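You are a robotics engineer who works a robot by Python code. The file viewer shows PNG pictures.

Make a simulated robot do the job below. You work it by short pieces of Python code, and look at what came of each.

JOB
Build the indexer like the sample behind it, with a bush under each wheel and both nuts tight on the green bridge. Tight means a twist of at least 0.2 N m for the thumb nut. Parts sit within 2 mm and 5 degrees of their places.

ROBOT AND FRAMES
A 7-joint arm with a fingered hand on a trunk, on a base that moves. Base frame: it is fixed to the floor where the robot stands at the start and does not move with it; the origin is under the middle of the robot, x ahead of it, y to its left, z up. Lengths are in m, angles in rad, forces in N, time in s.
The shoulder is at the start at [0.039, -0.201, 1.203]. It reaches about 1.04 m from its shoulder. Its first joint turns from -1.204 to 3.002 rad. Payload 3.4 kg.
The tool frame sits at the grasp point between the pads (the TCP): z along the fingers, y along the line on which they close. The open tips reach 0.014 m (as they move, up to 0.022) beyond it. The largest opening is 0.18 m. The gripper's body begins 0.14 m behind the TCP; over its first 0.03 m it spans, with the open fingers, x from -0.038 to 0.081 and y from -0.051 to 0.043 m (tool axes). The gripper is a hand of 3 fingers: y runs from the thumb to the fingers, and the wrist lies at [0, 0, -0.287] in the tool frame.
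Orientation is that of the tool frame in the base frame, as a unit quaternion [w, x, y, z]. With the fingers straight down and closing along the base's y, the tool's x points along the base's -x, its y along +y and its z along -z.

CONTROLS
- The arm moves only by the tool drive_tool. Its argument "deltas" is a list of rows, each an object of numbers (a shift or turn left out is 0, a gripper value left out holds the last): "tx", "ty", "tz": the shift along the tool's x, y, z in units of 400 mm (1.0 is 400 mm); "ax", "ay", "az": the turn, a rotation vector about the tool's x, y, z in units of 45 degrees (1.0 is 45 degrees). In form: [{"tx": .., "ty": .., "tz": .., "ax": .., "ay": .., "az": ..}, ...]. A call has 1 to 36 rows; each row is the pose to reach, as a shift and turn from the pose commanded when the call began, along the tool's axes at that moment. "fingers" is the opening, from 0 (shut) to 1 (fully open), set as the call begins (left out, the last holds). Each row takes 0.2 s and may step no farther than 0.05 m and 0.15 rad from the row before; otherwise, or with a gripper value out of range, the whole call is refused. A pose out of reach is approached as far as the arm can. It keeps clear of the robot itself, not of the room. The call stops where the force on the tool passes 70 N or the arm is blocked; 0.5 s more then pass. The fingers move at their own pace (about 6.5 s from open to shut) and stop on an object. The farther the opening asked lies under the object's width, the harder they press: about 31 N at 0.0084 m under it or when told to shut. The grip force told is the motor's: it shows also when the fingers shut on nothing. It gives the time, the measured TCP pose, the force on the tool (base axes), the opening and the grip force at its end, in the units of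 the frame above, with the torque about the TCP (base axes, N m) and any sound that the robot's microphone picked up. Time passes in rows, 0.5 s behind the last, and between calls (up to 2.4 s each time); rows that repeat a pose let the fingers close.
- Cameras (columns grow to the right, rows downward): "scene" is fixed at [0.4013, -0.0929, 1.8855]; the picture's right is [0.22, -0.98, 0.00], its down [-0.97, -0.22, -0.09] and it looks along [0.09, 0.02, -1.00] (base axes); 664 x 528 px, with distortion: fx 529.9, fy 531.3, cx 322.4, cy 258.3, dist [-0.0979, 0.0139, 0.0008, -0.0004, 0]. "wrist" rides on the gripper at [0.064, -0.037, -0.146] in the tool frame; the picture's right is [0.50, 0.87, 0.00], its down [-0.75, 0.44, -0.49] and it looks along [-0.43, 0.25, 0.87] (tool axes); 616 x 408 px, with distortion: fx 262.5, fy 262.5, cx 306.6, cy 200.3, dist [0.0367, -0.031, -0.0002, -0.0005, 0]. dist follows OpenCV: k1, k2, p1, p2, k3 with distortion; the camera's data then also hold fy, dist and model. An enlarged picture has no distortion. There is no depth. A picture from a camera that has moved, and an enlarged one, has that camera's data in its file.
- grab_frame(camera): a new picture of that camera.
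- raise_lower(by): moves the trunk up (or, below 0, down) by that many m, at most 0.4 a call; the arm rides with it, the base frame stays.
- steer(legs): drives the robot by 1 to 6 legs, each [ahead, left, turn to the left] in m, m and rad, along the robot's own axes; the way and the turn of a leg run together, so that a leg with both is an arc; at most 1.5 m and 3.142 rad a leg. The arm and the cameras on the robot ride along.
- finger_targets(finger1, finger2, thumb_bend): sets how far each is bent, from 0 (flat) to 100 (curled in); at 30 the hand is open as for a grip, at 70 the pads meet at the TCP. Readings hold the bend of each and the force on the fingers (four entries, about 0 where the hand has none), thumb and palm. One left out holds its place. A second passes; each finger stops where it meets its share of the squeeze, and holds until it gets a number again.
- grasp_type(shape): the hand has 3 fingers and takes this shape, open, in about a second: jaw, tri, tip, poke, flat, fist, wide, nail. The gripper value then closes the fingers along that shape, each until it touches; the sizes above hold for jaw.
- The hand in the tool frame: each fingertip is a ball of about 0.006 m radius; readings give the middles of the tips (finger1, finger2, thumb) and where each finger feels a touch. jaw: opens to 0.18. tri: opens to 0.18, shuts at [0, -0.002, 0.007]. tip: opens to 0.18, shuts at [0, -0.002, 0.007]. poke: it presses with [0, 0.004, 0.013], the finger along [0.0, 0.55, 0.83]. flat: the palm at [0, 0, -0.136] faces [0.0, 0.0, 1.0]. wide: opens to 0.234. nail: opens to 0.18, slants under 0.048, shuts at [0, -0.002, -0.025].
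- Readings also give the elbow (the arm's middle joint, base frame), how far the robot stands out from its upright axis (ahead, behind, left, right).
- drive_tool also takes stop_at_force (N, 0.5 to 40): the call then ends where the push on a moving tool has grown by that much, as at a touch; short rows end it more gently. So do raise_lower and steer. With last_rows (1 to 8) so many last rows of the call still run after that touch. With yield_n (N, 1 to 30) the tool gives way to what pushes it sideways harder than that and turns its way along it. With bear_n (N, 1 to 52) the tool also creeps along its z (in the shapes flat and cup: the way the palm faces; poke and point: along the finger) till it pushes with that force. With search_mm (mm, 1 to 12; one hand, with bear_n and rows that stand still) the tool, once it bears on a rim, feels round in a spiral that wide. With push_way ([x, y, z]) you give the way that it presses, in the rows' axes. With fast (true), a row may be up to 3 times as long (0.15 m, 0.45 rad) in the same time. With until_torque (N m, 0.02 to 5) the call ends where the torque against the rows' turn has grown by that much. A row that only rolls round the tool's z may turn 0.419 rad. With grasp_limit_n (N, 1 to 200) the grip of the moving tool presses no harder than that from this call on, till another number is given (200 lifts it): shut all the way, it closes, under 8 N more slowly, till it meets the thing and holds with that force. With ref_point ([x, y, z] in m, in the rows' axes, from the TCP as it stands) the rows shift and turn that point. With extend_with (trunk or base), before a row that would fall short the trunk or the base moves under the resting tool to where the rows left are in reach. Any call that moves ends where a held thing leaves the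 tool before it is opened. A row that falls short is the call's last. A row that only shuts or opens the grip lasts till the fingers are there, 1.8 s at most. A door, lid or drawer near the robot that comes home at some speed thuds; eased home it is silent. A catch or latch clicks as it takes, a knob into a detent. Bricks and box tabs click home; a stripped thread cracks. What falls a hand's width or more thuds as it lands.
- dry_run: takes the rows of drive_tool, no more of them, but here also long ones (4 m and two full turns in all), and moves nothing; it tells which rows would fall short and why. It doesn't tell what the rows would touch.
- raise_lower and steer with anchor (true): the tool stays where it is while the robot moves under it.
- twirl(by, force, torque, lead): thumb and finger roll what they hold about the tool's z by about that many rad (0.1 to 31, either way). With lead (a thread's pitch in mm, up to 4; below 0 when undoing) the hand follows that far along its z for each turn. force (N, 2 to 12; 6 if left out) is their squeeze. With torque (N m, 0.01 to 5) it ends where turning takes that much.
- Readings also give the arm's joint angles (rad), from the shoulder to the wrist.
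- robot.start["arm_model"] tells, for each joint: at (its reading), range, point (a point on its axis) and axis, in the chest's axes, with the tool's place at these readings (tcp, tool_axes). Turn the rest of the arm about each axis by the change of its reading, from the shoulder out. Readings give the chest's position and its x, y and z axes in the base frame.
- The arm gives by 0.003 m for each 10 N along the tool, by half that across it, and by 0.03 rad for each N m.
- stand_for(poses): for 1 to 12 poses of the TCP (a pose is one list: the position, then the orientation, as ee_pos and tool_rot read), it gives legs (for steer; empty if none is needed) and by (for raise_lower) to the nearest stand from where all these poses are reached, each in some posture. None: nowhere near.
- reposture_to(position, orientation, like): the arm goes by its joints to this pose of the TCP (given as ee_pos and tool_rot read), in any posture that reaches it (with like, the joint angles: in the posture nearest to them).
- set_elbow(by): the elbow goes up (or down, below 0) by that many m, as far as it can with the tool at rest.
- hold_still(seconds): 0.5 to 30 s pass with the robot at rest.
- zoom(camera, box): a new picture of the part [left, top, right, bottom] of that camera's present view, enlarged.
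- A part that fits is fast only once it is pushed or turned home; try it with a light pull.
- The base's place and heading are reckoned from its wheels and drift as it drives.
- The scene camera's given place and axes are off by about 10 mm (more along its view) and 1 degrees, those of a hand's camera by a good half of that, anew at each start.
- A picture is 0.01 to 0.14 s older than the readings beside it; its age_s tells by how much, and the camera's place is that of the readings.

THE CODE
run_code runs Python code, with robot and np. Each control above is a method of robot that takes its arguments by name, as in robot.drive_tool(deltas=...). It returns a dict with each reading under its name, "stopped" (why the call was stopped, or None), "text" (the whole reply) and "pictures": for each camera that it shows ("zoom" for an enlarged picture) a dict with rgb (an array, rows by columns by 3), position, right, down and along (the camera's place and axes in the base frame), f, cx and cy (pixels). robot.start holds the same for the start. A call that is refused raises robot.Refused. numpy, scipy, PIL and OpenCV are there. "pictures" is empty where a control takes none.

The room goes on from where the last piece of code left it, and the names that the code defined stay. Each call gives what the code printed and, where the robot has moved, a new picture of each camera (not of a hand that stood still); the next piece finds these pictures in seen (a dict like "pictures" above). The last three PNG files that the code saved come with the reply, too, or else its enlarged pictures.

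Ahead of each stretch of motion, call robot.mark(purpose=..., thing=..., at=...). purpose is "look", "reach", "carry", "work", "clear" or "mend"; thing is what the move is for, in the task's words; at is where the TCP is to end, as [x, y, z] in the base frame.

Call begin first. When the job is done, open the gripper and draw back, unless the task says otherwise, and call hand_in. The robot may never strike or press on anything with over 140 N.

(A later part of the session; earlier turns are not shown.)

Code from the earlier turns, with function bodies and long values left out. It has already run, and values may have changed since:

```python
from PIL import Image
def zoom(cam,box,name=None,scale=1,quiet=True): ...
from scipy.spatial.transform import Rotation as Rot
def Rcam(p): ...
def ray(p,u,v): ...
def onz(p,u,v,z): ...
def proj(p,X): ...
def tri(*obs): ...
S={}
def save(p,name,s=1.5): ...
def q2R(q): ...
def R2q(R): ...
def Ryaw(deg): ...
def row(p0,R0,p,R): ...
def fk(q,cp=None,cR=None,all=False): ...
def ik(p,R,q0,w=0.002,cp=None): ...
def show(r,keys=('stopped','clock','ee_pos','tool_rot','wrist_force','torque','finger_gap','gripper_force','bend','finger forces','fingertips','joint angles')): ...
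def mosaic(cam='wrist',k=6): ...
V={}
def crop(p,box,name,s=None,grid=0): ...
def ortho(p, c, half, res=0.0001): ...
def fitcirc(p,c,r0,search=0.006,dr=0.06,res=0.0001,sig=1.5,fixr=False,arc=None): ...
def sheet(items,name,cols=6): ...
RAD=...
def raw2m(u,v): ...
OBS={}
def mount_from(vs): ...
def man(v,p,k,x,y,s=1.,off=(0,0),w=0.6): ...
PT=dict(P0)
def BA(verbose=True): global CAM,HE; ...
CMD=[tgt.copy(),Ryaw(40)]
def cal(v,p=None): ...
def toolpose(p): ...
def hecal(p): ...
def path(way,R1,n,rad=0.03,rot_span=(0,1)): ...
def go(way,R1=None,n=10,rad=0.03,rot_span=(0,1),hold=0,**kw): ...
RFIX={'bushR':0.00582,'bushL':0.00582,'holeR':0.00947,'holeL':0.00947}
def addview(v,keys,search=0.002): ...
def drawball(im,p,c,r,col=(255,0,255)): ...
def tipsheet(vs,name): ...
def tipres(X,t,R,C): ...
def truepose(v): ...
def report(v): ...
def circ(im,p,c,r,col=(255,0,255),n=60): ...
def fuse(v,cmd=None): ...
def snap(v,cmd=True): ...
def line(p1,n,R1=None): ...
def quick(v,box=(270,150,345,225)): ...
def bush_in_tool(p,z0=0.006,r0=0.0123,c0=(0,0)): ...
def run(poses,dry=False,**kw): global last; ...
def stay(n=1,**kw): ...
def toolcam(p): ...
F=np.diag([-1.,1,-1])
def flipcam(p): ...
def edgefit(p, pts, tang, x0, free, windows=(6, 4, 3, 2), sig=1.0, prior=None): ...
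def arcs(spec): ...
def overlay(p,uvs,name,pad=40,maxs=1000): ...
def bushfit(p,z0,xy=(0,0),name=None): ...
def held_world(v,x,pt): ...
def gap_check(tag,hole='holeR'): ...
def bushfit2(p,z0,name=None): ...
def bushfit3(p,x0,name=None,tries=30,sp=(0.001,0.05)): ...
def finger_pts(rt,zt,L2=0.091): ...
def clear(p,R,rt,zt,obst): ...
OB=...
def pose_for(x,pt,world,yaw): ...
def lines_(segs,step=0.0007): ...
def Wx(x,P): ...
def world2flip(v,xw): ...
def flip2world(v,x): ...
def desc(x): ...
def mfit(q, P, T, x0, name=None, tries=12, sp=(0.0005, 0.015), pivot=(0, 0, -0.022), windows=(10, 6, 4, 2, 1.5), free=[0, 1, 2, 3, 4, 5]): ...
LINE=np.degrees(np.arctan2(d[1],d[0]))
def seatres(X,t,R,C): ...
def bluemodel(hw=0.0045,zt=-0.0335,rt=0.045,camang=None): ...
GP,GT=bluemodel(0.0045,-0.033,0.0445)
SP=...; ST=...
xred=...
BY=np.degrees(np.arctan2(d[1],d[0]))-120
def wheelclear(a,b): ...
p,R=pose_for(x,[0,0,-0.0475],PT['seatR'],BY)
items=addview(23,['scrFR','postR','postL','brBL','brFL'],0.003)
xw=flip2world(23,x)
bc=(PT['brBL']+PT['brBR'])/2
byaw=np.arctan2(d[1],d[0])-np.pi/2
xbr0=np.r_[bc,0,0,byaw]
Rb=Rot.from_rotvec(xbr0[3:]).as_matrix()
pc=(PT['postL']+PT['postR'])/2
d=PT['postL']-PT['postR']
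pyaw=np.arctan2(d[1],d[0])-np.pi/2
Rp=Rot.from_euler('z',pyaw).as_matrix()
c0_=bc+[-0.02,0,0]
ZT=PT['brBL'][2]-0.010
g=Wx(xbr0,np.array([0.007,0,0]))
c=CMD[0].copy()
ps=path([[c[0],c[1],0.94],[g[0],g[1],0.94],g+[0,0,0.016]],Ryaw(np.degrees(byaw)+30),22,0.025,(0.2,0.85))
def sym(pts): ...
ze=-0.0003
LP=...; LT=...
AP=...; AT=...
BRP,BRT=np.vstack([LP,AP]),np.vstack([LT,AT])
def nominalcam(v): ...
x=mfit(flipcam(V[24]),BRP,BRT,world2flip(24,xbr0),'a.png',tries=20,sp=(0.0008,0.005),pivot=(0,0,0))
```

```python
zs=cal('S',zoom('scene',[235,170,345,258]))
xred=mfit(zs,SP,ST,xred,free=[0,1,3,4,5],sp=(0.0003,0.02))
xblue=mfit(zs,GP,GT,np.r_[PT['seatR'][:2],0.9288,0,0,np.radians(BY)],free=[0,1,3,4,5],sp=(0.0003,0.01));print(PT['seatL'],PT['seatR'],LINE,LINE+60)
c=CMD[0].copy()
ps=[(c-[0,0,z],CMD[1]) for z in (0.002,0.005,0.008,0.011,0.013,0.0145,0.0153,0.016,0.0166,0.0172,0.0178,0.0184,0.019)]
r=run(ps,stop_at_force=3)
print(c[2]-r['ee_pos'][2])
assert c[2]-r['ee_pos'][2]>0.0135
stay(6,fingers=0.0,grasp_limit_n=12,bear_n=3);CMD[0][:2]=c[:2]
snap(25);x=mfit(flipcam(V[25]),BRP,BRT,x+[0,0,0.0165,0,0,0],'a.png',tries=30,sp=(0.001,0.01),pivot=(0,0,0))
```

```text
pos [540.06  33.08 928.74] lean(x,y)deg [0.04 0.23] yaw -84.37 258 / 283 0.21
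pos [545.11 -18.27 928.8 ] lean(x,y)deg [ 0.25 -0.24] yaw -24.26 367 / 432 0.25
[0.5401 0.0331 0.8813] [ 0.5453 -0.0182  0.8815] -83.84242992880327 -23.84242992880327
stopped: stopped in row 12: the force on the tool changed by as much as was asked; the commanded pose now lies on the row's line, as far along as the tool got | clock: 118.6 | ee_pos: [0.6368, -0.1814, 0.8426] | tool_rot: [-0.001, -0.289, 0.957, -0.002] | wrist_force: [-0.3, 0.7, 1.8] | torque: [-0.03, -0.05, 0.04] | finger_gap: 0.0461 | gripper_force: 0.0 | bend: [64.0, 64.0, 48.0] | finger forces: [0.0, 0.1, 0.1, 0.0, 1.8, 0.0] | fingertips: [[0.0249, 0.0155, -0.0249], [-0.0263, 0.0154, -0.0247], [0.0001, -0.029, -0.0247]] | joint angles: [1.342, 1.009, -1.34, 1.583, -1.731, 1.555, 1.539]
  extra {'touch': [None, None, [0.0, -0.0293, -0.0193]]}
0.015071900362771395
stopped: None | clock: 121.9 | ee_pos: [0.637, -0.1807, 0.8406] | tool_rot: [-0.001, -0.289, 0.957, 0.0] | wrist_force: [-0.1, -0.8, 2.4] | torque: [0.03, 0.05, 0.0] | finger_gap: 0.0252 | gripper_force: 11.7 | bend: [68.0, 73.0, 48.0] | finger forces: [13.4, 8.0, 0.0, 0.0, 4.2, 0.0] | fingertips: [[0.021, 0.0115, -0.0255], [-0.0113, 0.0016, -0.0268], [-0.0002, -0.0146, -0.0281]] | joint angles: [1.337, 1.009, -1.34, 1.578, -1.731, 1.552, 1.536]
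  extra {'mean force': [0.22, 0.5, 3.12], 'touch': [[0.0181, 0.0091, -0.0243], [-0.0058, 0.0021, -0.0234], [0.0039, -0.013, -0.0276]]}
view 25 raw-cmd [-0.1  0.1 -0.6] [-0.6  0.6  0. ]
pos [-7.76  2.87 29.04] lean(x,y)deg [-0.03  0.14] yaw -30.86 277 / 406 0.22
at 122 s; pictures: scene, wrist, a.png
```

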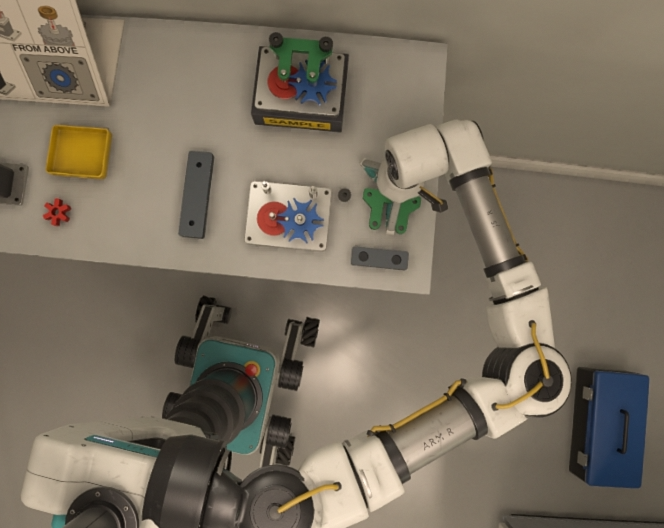

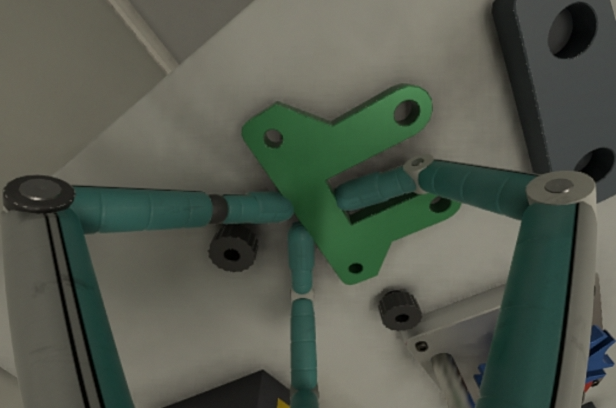

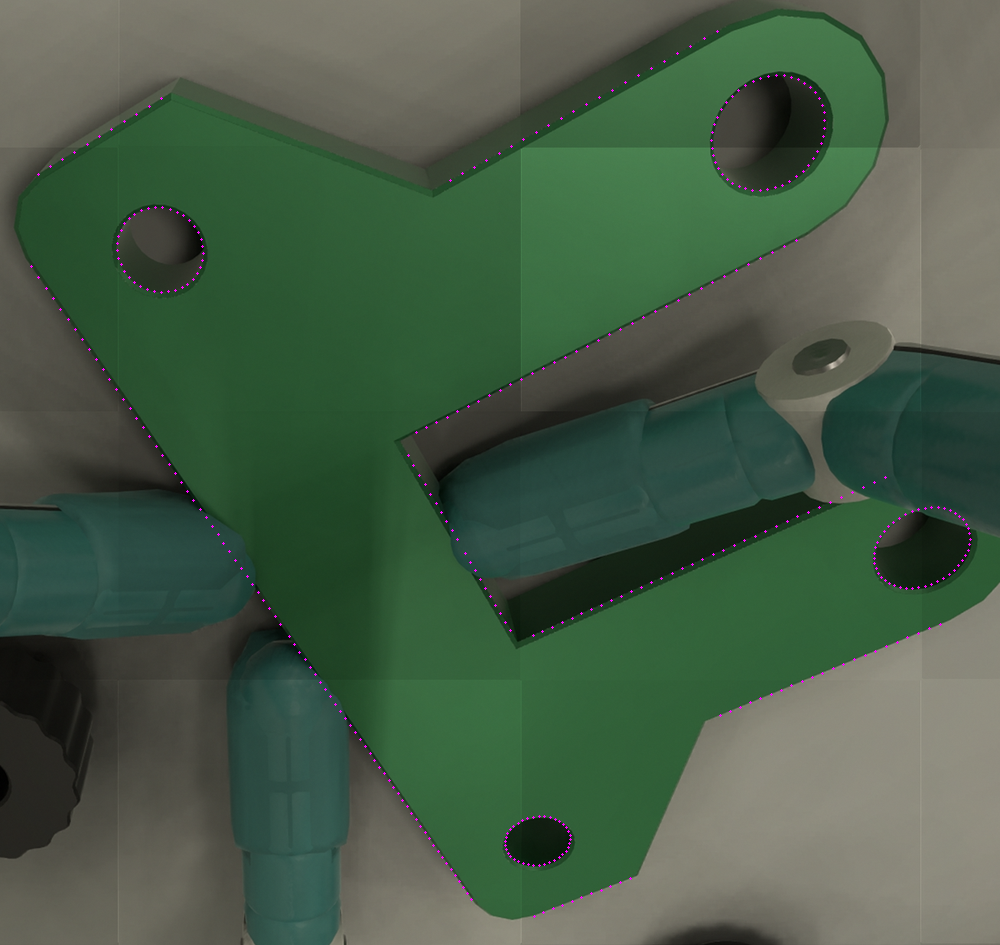

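```python
robot.mark(purpose='carry',thing='green bridge',at=[pc[0]+0.008,pc[1],0.897])
r=go([CMD[0]+[0,0,0.010]],n=5)
snap(26);x=mfit(flipcam(V[26]),BRP,BRT,x-[0,0,0.001,0,0,0],'a.png',tries=60,sp=(0.001,0.03),pivot=(0,0,0),windows=(16,10,6,4,2,1.5))
```

```text
stopped: None | clock: 123.5 | ee_pos: [0.6374, -0.1815, 0.8482] | tool_rot: [0.0, -0.289, 0.957, 0.0] | wrist_force: [-0.2, 0.0, -0.6] | torque: [0.02, -0.01, 0.0] | finger_gap: 0.0238 | gripper_force: 11.7 | bend: [68.0, 73.0, 48.0] | finger forces: [10.0, 6.9, 0.0, 0.0, 2.9, 0.1] | fingertips: [[0.0195, 0.0121, -0.0254], [-0.0118, 0.0005, -0.0266], [-0.0001, -0.0134, -0.0293]] | joint angles: [1.349, 1.011, -1.333, 1.585, -1.726, 1.567, 1.539]
  extra {'touch': [[0.0176, 0.009, -0.0246], [-0.0061, 0.0031, -0.0232], [0.0039, -0.0122, -0.0274]]}
view 26 raw-cmd [ 1.2  1.1 -2. ] [-0.2 -0.2 -2.4]
pos [-8.1   2.81 28.49] lean(x,y)deg [-2.17  2.83] yaw -33.47 289 / 406 0.22
at 124 s; pictures: scene, wrist, a.png
```

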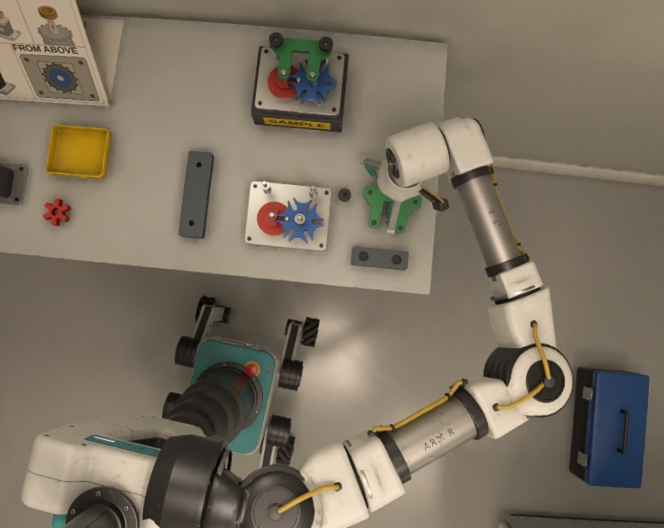

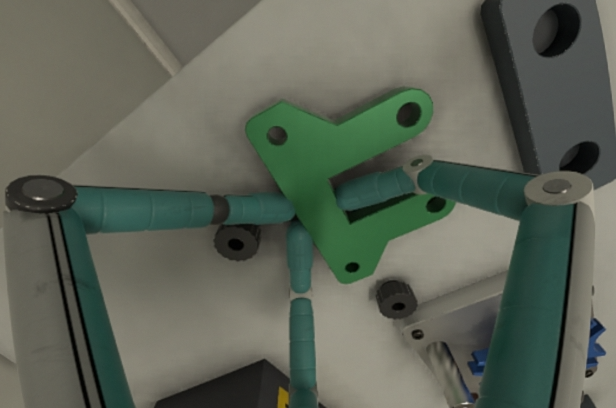

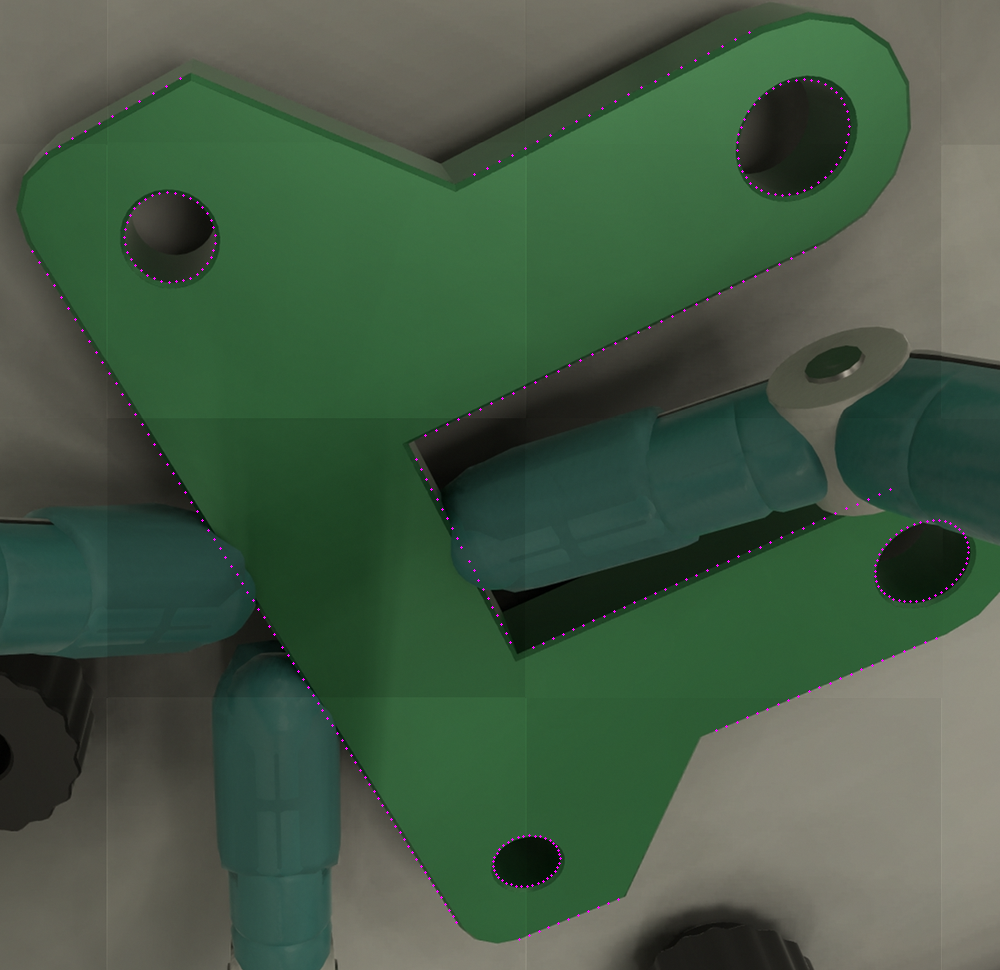

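```python
snap(27);x1=mfit(flipcam(V[27]),BRP,BRT,x,tries=15,sp=(0.0005,0.015),pivot=(0,0,0))
r=robot.hold_still(seconds=1.5);show(r);last=r
snap(27);x=mfit(flipcam(V[27]),BRP,BRT,x1,'a.png',tries=15,sp=(0.0005,0.015),pivot=(0,0,0))
```

```text
view 27 raw-cmd [ 1.2  1.1 -2. ] [-0.2 -0.2 -2.4]
pos [-8.11  2.81 28.5 ] lean(x,y)deg [-2.16  2.84] yaw -33.48 288 / 406 0.23
stopped: None | clock: 125.0 | ee_pos: [0.6373, -0.1814, 0.8481] | tool_rot: [0.0, -0.289, 0.957, 0.0] | wrist_force: [0.0, -0.6, -1.4] | torque: [-0.02, 0.0, 0.01] | finger_gap: 0.0242 | gripper_force: 12.4 | bend: [68.0, 74.0, 48.0] | finger forces: [10.9, 7.5, 0.1, 0.0, 3.4, 0.0] | fingertips: [[0.0208, 0.0111, -0.0248], [-0.0118, 0.0005, -0.0266], [-0.0001, -0.0134, -0.0293]] | joint angles: [1.349, 1.011, -1.333, 1.585, -1.726, 1.567, 1.539]
view 27 raw-cmd [ 1.1  1.1 -2.1] [-0.3 -0.1 -2.5]
pos [-8.51  2.57 28.2 ] lean(x,y)deg [-2.16  2.04] yaw -32.12 252 / 406 0.35
at 125 s; pictures: scene, wrist, a.png
```

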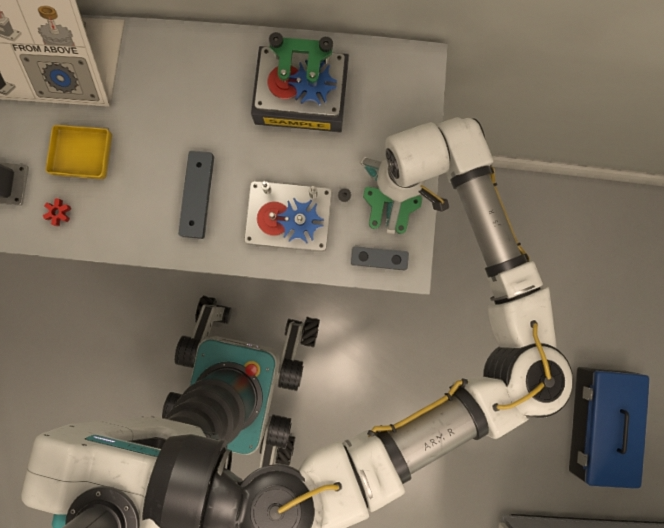

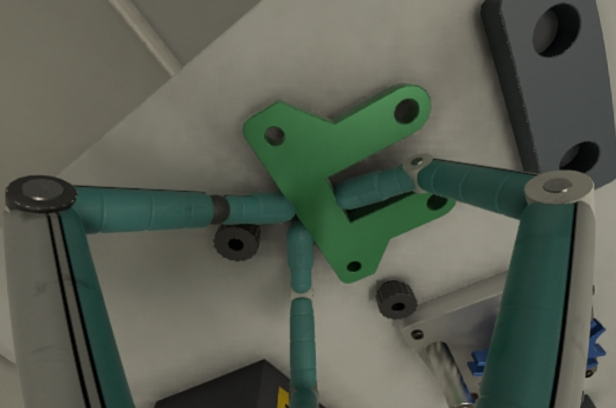

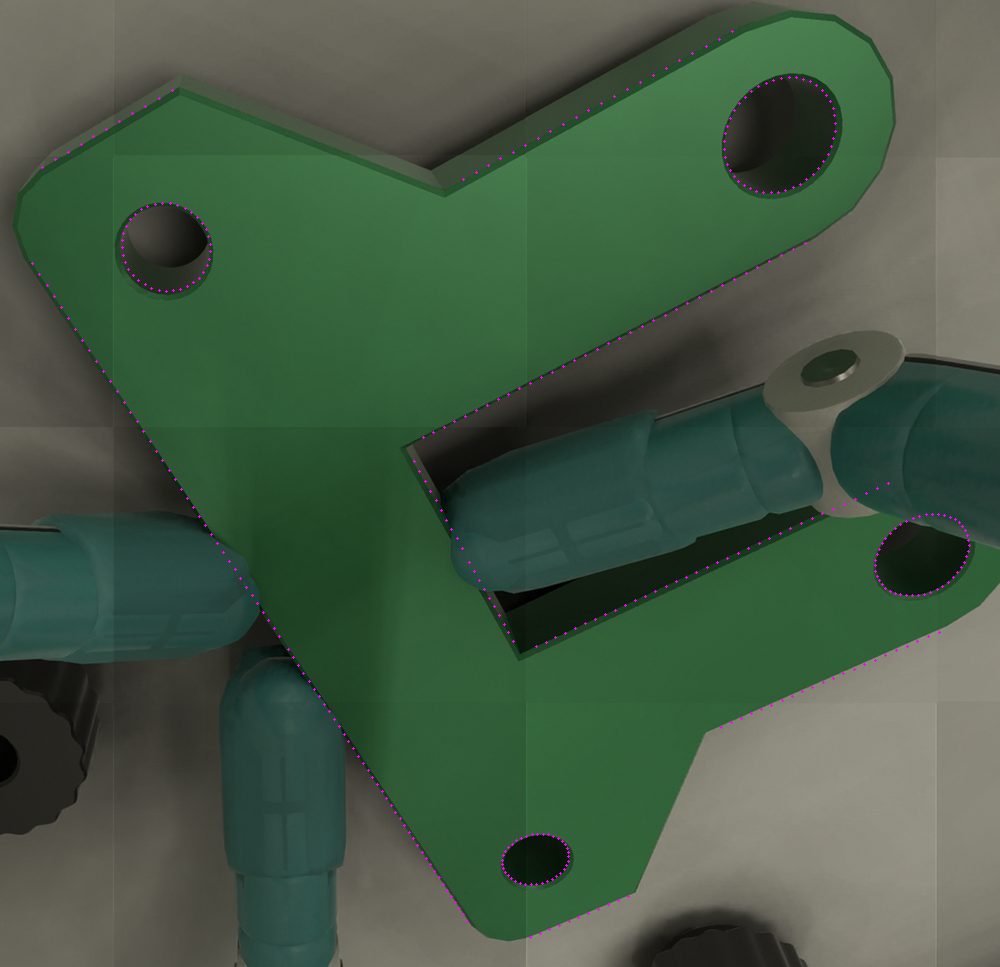

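```python
PY=np.degrees(pyaw)
p,R=pose_for(x,[0,0,-0.010],pc+[0,0,0.007],PY);c=CMD[0].copy()
ps=path([[c[0]-0.003,c[1]+0.01,p[2]+0.008],[p[0],p[1],p[2]+0.008],p],R,24,0.045,(0.15,0.85))
OUT=np.array([[a,b,-0.010] for a in np.linspace(-0.067,0.012,17) for b in np.linspace(-0.057,0.057,24)])
def bodyclear(a,b,pts_):
    W=Wx(x,pts_)@(b@F).T+a
    return round(1000*min(np.hypot(np.maximum(np.linalg.norm(W[:,:2]-c[:2],axis=1)-r,0),np.maximum(W[:,2]-c[2],0)).min() for c,r in OB.values()))
cl=[bodyclear(a,b,OUT) for a,b in ps];print(p,run(ps,dry=True),cl);assert min(cl)>=6
r=run(ps)
snap(28);x=mfit(flipcam(V[28]),BRP,BRT,x,'a.png',tries=50,sp=(0.0008,0.02),pivot=(0,0,0),windows=(16,10,6,4,2,1.5))
items=addview(28,['scrFR','scrBR','postR','postL','nut1','nut2','redtop2','scrFL'],0.003);sheet(items,'b.png',8)
```

```text
[0.6052 0.0171 0.925 ] every row is in reach
fingertips at the last pose, as now bent (base frame): [[0.583, 0.012, 0.949], [0.614, 0.025, 0.949], [0.615, 0.006, 0.951]] [88, 87, 87, 86, 85, 83, 81, 76, 67, 54, 39, 25, 15, 15, 15, 15, 15, 15, 15, 15, 14, 12, 9, 7]
stopped: None | clock: 130.2 | ee_pos: [0.6057, 0.0187, 0.9228] | tool_rot: [-0.024, -0.328, 0.944, 0.014] | wrist_force: [0.2, 0.2, -0.8] | torque: [0.01, -0.05, 0.02] | finger_gap: 0.0239 | gripper_force: 12.1 | bend: [68.0, 74.0, 48.0] | finger forces: [10.4, 7.1, 0.1, 0.0, 3.3, 0.0] | fingertips: [[0.0208, 0.0111, -0.0248], [-0.0118, 0.0005, -0.0266], [-0.0001, -0.0134, -0.0293]] | joint angles: [1.464, 0.649, -1.319, 1.658, -1.646, 1.754, 1.888]
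  extra {'touch': [[0.0181, 0.0093, -0.0256], [-0.0041, 0.0017, -0.022], [0.0045, -0.0119, -0.0284]]}
view 28 raw-cmd [-0.5  2.3 -2.5] [ 0.5  1.6 -2.2]
pos [-8.57  2.54 28.57] lean(x,y)deg [-2.12  3.08] yaw -31.78 293 / 406 0.26
scrFR [4.65 6.85 0.  ] -0.0
scrBR [1.34 0.43 0.  ] 8.4
postR [1.27 0.87 0.  ] 5.65
postL [0.79 0.07 0.  ] 5.63
nut1 [1.43 0.15 0.  ] 9.63
nut2 [3. 3. 0.] 8.46
redtop2 [-3.13  0.06  0.  ] 6.72
scrFL [2.93 2.96 0.  ] 8.13
at 130 s; pictures: scene, wrist, a.png, b.png
```

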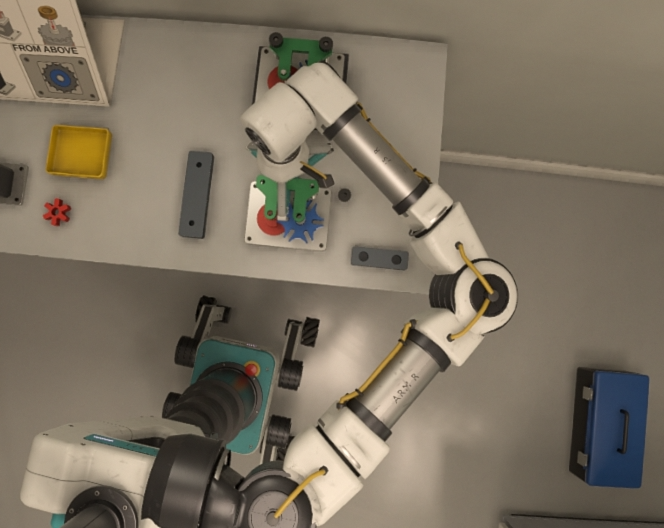

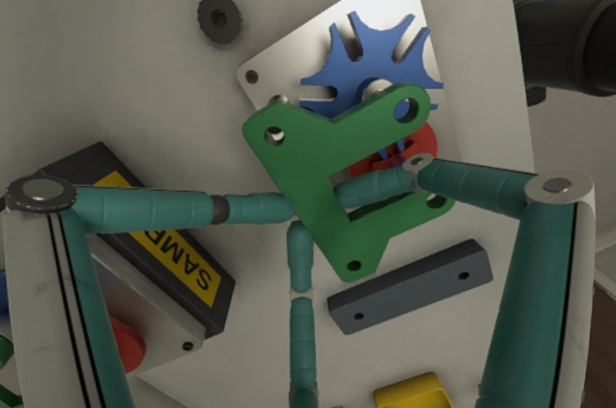

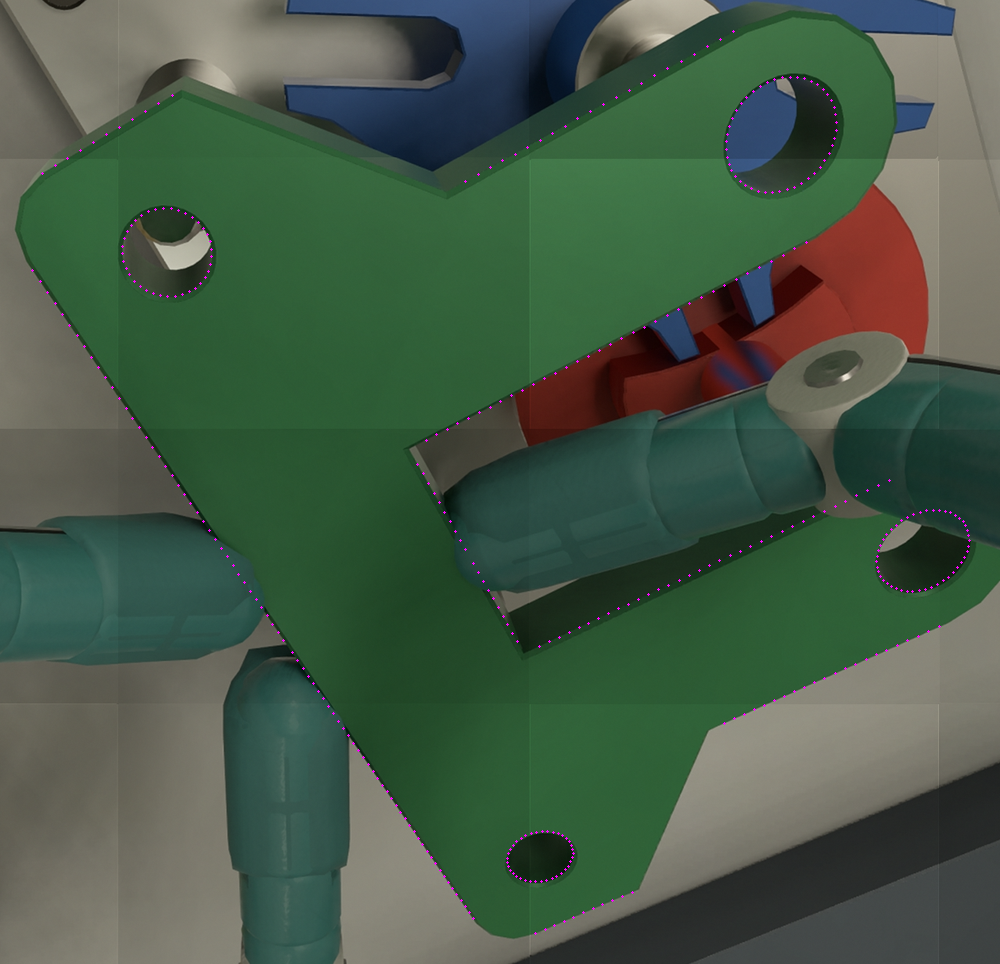

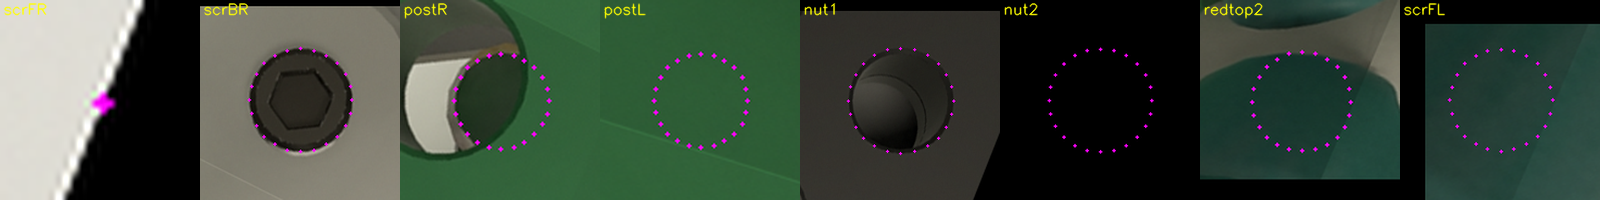

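```python
for k in('scrFR','postL','nut2','redtop2','scrFL'):OBS.pop((28,k))
RAD['S_scrFL']=0.0041;RFIX.update(postR=0.00297,postL=0.00297)
items=addview(28,['S_scrFL','postR'],0.002)+addview(21,['S_scrFL'],0.002);sheet(items,'b.png')
for k in((28,'S_scrFL'),(21,'S_scrFL'),(28,'postR')):OBS[k]['w']=0.4
BA(False);report(28)
HOLES=np.array([[0,0.045,-0.010],[0,-0.045,-0.010],[-0.056,0.026,-0.010],[-0.056,-0.026,-0.010]])
def pins(): return np.array([PT['postL'],PT['postR'],xred[:3],xblue[:3]])
xw=flip2world(28,x);print(desc(xw));print((Wx(xw,HOLES)-pins())*1000)
print('blue seen by wrist:');_=mfit(cal(28),GP,GT,xblue,free=[0,1,5],sp=(0.0004,0.005));print(desc(xblue))
zs=cal('S',zoom('scene',[235,165,345,253]));print('bridge seen by scene:')
xs=mfit(zs,BRP,BRT,xw,'a.png',free=[0,1,5],pivot=(0,0,0),sp=(0.0005,0.005));print((Wx(xs,HOLES)-pins())*1000)
```

```text
S_scrFL [-0.8  -1.26  0.  ] 8.17
postR [1.18 0.68 0.  ] 5.94
S_scrFL [-0.3   0.17  0.  ] 8.58
handeye [ 0.0045 -0.001  -0.001   0.0055  0.0023  0.0094] sd [0.0003 0.0002 0.0005 0.0008 0.0009 0.0012] rms 0.39097950191626807
outliers []
true [0.604  0.0178 0.9239] cmd [0.6052 0.0171 0.925 ] diff mm [-1.11  0.67 -1.19] rot deg [ 0.41  0.03 -0.12]
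pos [597.24  14.16 952.78] lean(x,y)deg [-0.59  0.44] yaw 6.46
[[-1.1663  0.4012  5.7798]
 [-0.8457  0.2243  6.5582]
 [-1.284   0.5356 13.2902]
 [-0.4906  0.2228 13.6925]]
blue seen by wrist:
pos [544.82 -18.13 928.8 ] lean(x,y)deg [ 0.25 -0.24] yaw -24.26 218 / 432 0.23
pos [545.11 -18.27 928.8 ] lean(x,y)deg [ 0.25 -0.24] yaw -24.26
bridge seen by scene:
pos [597.33  13.65 952.78] lean(x,y)deg [-0.59  0.44] yaw 6.48 232 / 406 0.39
[[-1.0807 -0.1092  5.7798]
 [-0.7388 -0.2837  6.5582]
 [-1.1924  0.0125 13.2902]
 [-0.3867 -0.2989 13.6925]]
at 130 s; pictures: b.png, a.png
```

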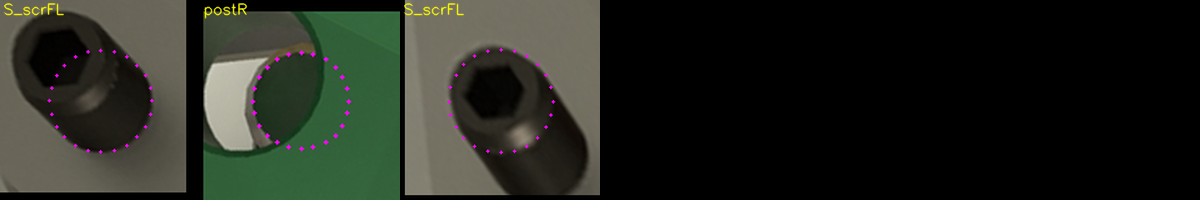

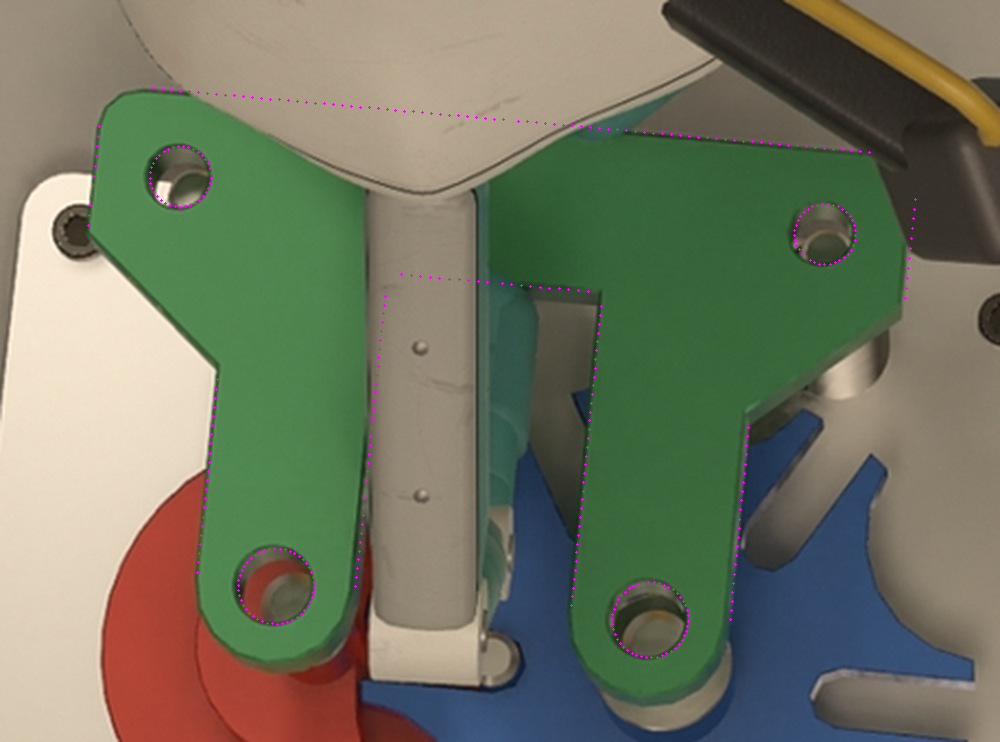

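```python
OBS.pop((28,'S_scrFL'));BA(False);report(28)
P,T=arcs([(0.008,0,0,360)])
for v,k in((22,'postR'),(18,'postR'),(17,'postR')):
    xx,i=edgefit(cal(v),P,T,np.r_[PT[k]-[0,0,0.0225],0,0,0],[2],windows=(6,3,2));print('shoulder',xx[2],i['n'])
xw=flip2world(28,x);print(desc(xw));print((Wx(xw,HOLES)-pins())*1000)
CMD[0],CMD[1]=truepose(28)
pc=(PT['postL']+PT['postR'])/2
p,R=pose_for(x,[0,0,-0.010],pc+[0,0,0.002],PY)
r=run(line(p,3,R),stop_at_force=3)
def bridge_state(v,name='a.png'):
    global x,xw
    snap(v,False);x=mfit(flipcam(V[v]),BRP,BRT,x,name,tries=40,sp=(0.0006,0.015),pivot=(0,0,0),windows=(14,10,6,4,2,1.5))
    addview(v,['scrBR'],0.003);BA(False);report(v)
    xb=mfit(cal(v),GP,GT,xblue,free=[0,1,2,5],sp=(0.0004,0.005))
    xw=flip2world(v,x);print('wrist:',desc(xw));print((Wx(xw,HOLES)-pins())*1000)
    zs=cal('S',zoom('scene',[235,165,345,253]));print('scene:')
    xs=mfit(zs,BRP,BRT,xw,'b.png',free=[0,1,5],pivot=(0,0,0),sp=(0.0005,0.005));print((Wx(xs,HOLES)-pins())*1000);return xs
xs=bridge_state(29)
```

```text
handeye [ 0.0045 -0.0011 -0.001   0.0051  0.0024  0.0094] sd [0.0003 0.0002 0.0005 0.0008 0.0009 0.0012] rms 0.33860627056835724
outliers []
true [0.6042 0.0179 0.9229] cmd [0.6052 0.0171 0.925 ] diff mm [-0.98  0.74 -2.1 ] rot deg [ 0.23  0.11 -0.11]
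shoulder 0.913319622560817 48
shoulder 0.9142704179115688 26
shoulder 0.9132636672063389 41
pos [597.41  14.33 951.9 ] lean(x,y)deg [-0.5   0.62] yaw 6.48
[[-1.0765  0.4998  4.7158]
 [-0.7162  0.3816  5.763 ]
 [-1.1263  0.6565 12.4285]
 [-0.3223  0.3465 12.9849]]
stopped: None | clock: 131.2 | ee_pos: [0.6049, 0.0154, 0.9204] | tool_rot: [-0.023, -0.329, 0.944, 0.018] | wrist_force: [0.1, -0.6, -1.3] | torque: [0.03, -0.03, 0.01] | finger_gap: 0.0239 | gripper_force: 11.3 | bend: [68.0, 74.0, 48.0] | finger forces: [10.5, 7.2, 0.0, 0.1, 3.3, 0.1] | fingertips: [[0.0208, 0.0111, -0.0248], [-0.0112, 0.001, -0.0283], [-0.0001, -0.0134, -0.0293]] | joint angles: [1.457, 0.656, -1.318, 1.658, -1.646, 1.744, 1.88]
  extra {'touch': [[0.0182, 0.0089, -0.025], [-0.005, 0.0018, -0.0219], [0.0045, -0.012, -0.0275]]}
view 29 raw-cmd [ 0.  -1.3  0.8] [-0.  -2.2  0.7]
pos [-8.6   2.52 28.51] lean(x,y)deg [-2.32  2.87] yaw -31.71 280 / 406 0.24
scrBR [ 0.29 -0.41  0.  ] 8.41
handeye [ 0.0045 -0.0011 -0.001   0.0051  0.0024  0.0097] sd [0.0003 0.0002 0.0005 0.0008 0.0009 0.0012] rms 0.33773110737407297
outliers []
true [0.6047 0.0162 0.9204] cmd [0.6049 0.0176 0.9197] diff mm [-0.22 -1.4   0.72] rot deg [-0.02 -0.41  0.27]
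pos [544.9  -18.41 929.54] lean(x,y)deg [ 0.25 -0.24] yaw -24.24 214 / 432 0.24
wrist: pos [597.98  12.32 949.27] lean(x,y)deg [-0.44 -0.26] yaw 6.59
[[-0.6434 -1.3223  2.7923]
 [-0.0668 -1.4226  2.4502]
 [-0.6121 -1.3114 10.1652]
 [ 0.304  -1.6119  9.9187]]
scene:
pos [598.1   11.96 949.27] lean(x,y)deg [-0.44 -0.26] yaw 6.59 263 / 406 0.42
[[-0.5262 -1.683   2.7923]
 [ 0.0416 -1.7843  2.4502]
 [-0.4974 -1.6669 10.1652]
 [ 0.4136 -1.9679  9.9187]]
at 131 s; pictures: scene, wrist, a.png, b.png
```

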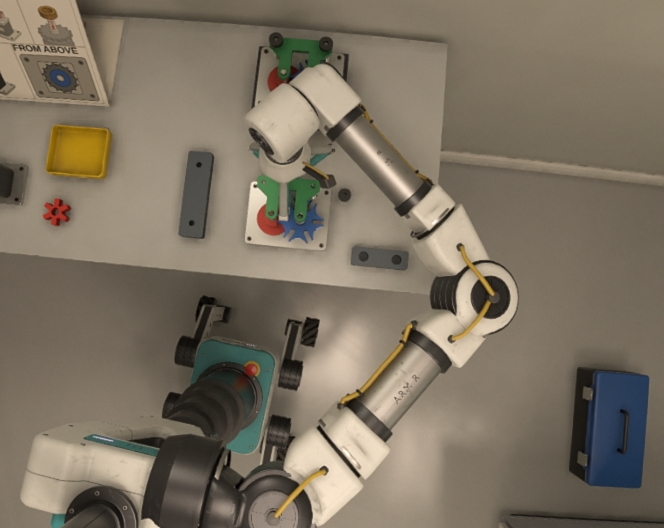

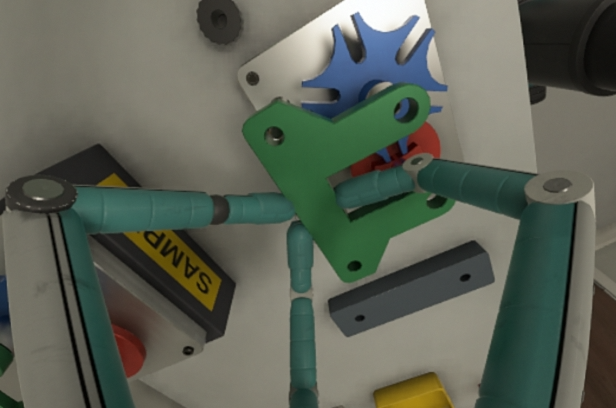

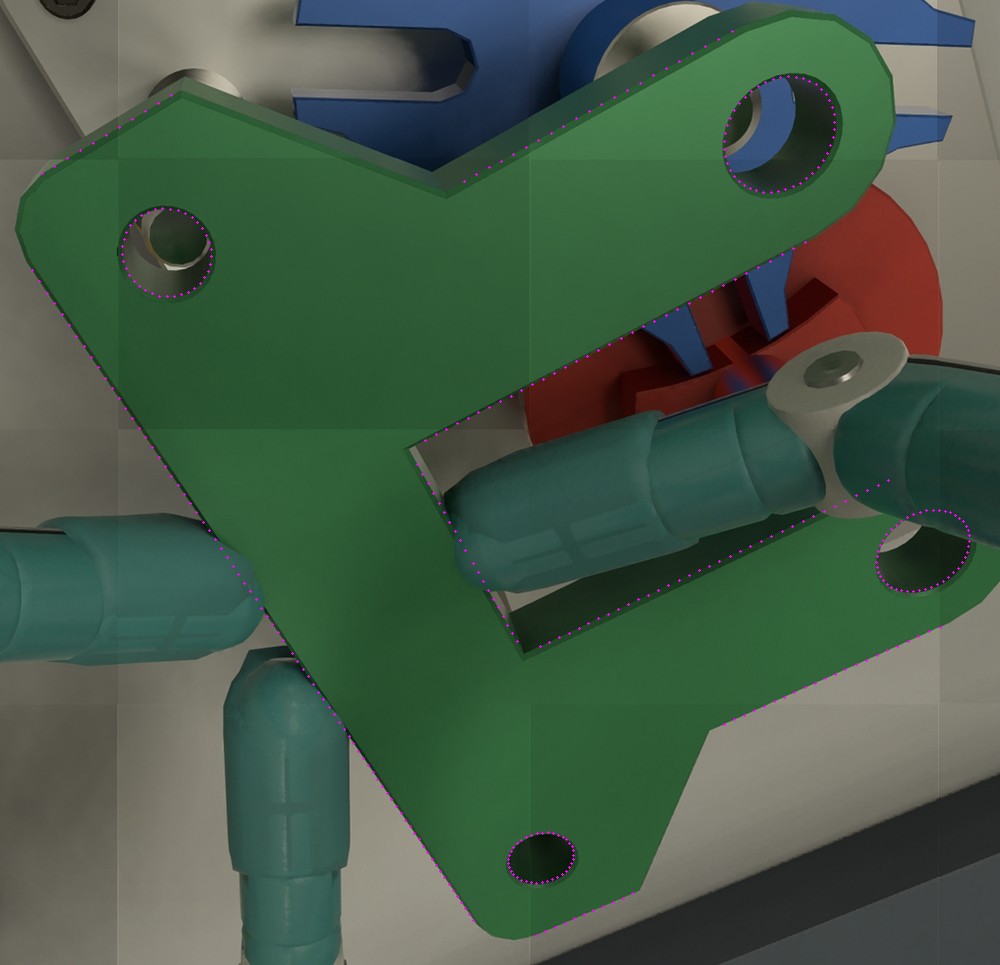

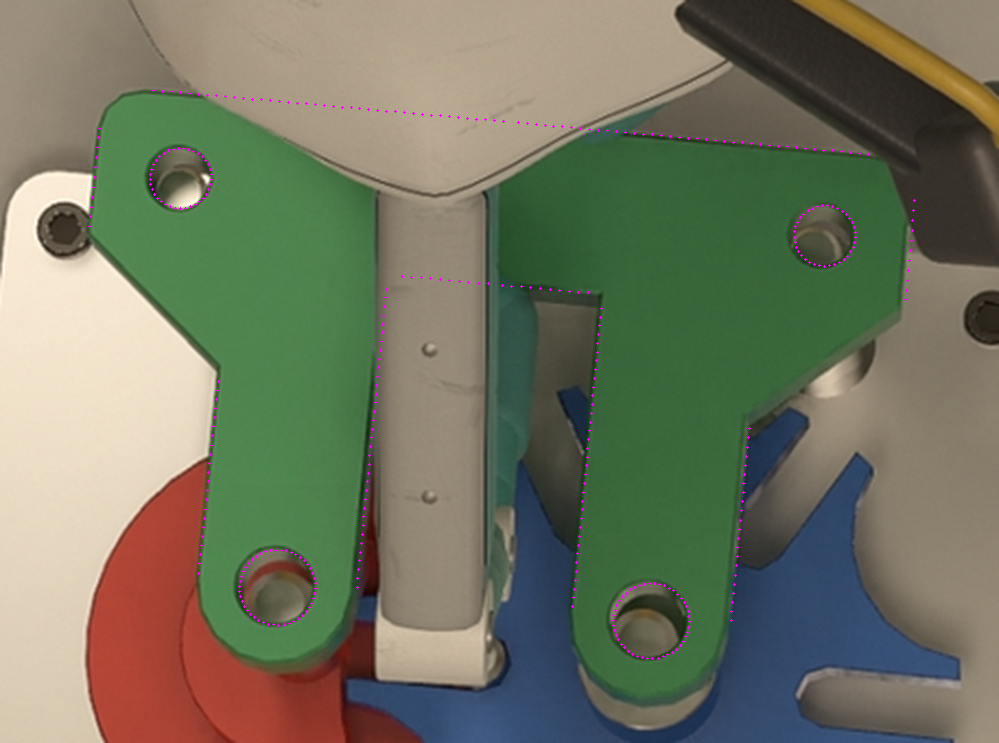

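```python
c=CMD[0].copy();sh=np.array([0.0003,0.0011,0])
zs_=[0.0004,0.001,0.0017,0.0025,0.0033,0.0041,0.005,0.006,0.0072,0.0084,0.0095,0.0105,0.0115,0.0125,0.0137,0.015,0.0165,0.018,0.0195,0.021,0.0225,0.0238,0.0248,0.0256,0.0264,0.0272,0.028,0.0288]
ps=[(c+sh*min(1,(i+1)/2)-[0,0,z],CMD[1]) for i,z in enumerate(zs_)]
r=run(ps,stop_at_force=5)
xs=bridge_state(30)
```

```text
stopped: stopped in row 14: the force on the tool changed by as much as was asked; the commanded pose now lies on the row's line, as far along as the tool got | clock: 134.5 | ee_pos: [0.6066, 0.0171, 0.9125] | tool_rot: [-0.024, -0.328, 0.944, 0.018] | wrist_force: [0.4, 0.8, -1.1] | torque: [-0.04, 0.0, 0.0] | finger_gap: 0.024 | gripper_force: 11.6 | bend: [68.0, 74.0, 48.0] | finger forces: [12.3, 8.5, 0.1, 0.0, 4.4, 0.1] | fingertips: [[0.0209, 0.0111, -0.0261], [-0.0098, 0.0009, -0.0278], [-0.0001, -0.0134, -0.0293]] | joint angles: [1.447, 0.653, -1.321, 1.651, -1.656, 1.735, 1.876]
  extra {'touch': [[0.0174, 0.0098, -0.0266], [-0.0045, 0.0022, -0.0224], [0.0035, -0.0109, -0.0275]]}
view 30 raw-cmd [-0.2  0.9 -0.3] [ 1.4 -1.6  0. ]
pos [-8.55  3.11 29.28] lean(x,y)deg [1.39 8.5 ] yaw -31.04 272 / 406 0.26
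scrBR [0.01 0.3  0.  ] 8.4
handeye [ 0.0045 -0.0011 -0.001   0.0051  0.0024  0.0095] sd [0.0003 0.0002 0.0005 0.0008 0.0009 0.0012] rms 0.33661783541329104
outliers []
true [0.6058 0.0181 0.9124] cmd [0.6052 0.0187 0.9125] diff mm [ 0.6  -0.62 -0.15] rot deg [-0.07 -0.29  0.24]
pos [545.13 -18.36 929.32] lean(x,y)deg [ 0.25 -0.24] yaw -24.39 217 / 432 0.24
wrist: pos [598.87  14.71 942.02] lean(x,y)deg [-0.91  6.5 ] yaw 7.23
[[-0.1288 -0.5012 -9.7121]
 [ 1.3453  0.1109  0.5944]
 [ 0.1682 -0.9356  0.2772]
 [ 1.6095 -0.8274  6.1833]]
scene:
pos [598.95  14.7  942.02] lean(x,y)deg [-0.93  6.5 ] yaw 7.39 249 / 406 0.48
[[-0.1572 -0.5279 -9.7121]
 [ 1.5496  0.114   0.5944]
 [ 0.2075 -1.1018  0.2772]
 [ 1.7834 -0.9764  6.1833]]
at 135 s; pictures: scene, wrist, a.png, b.png
```

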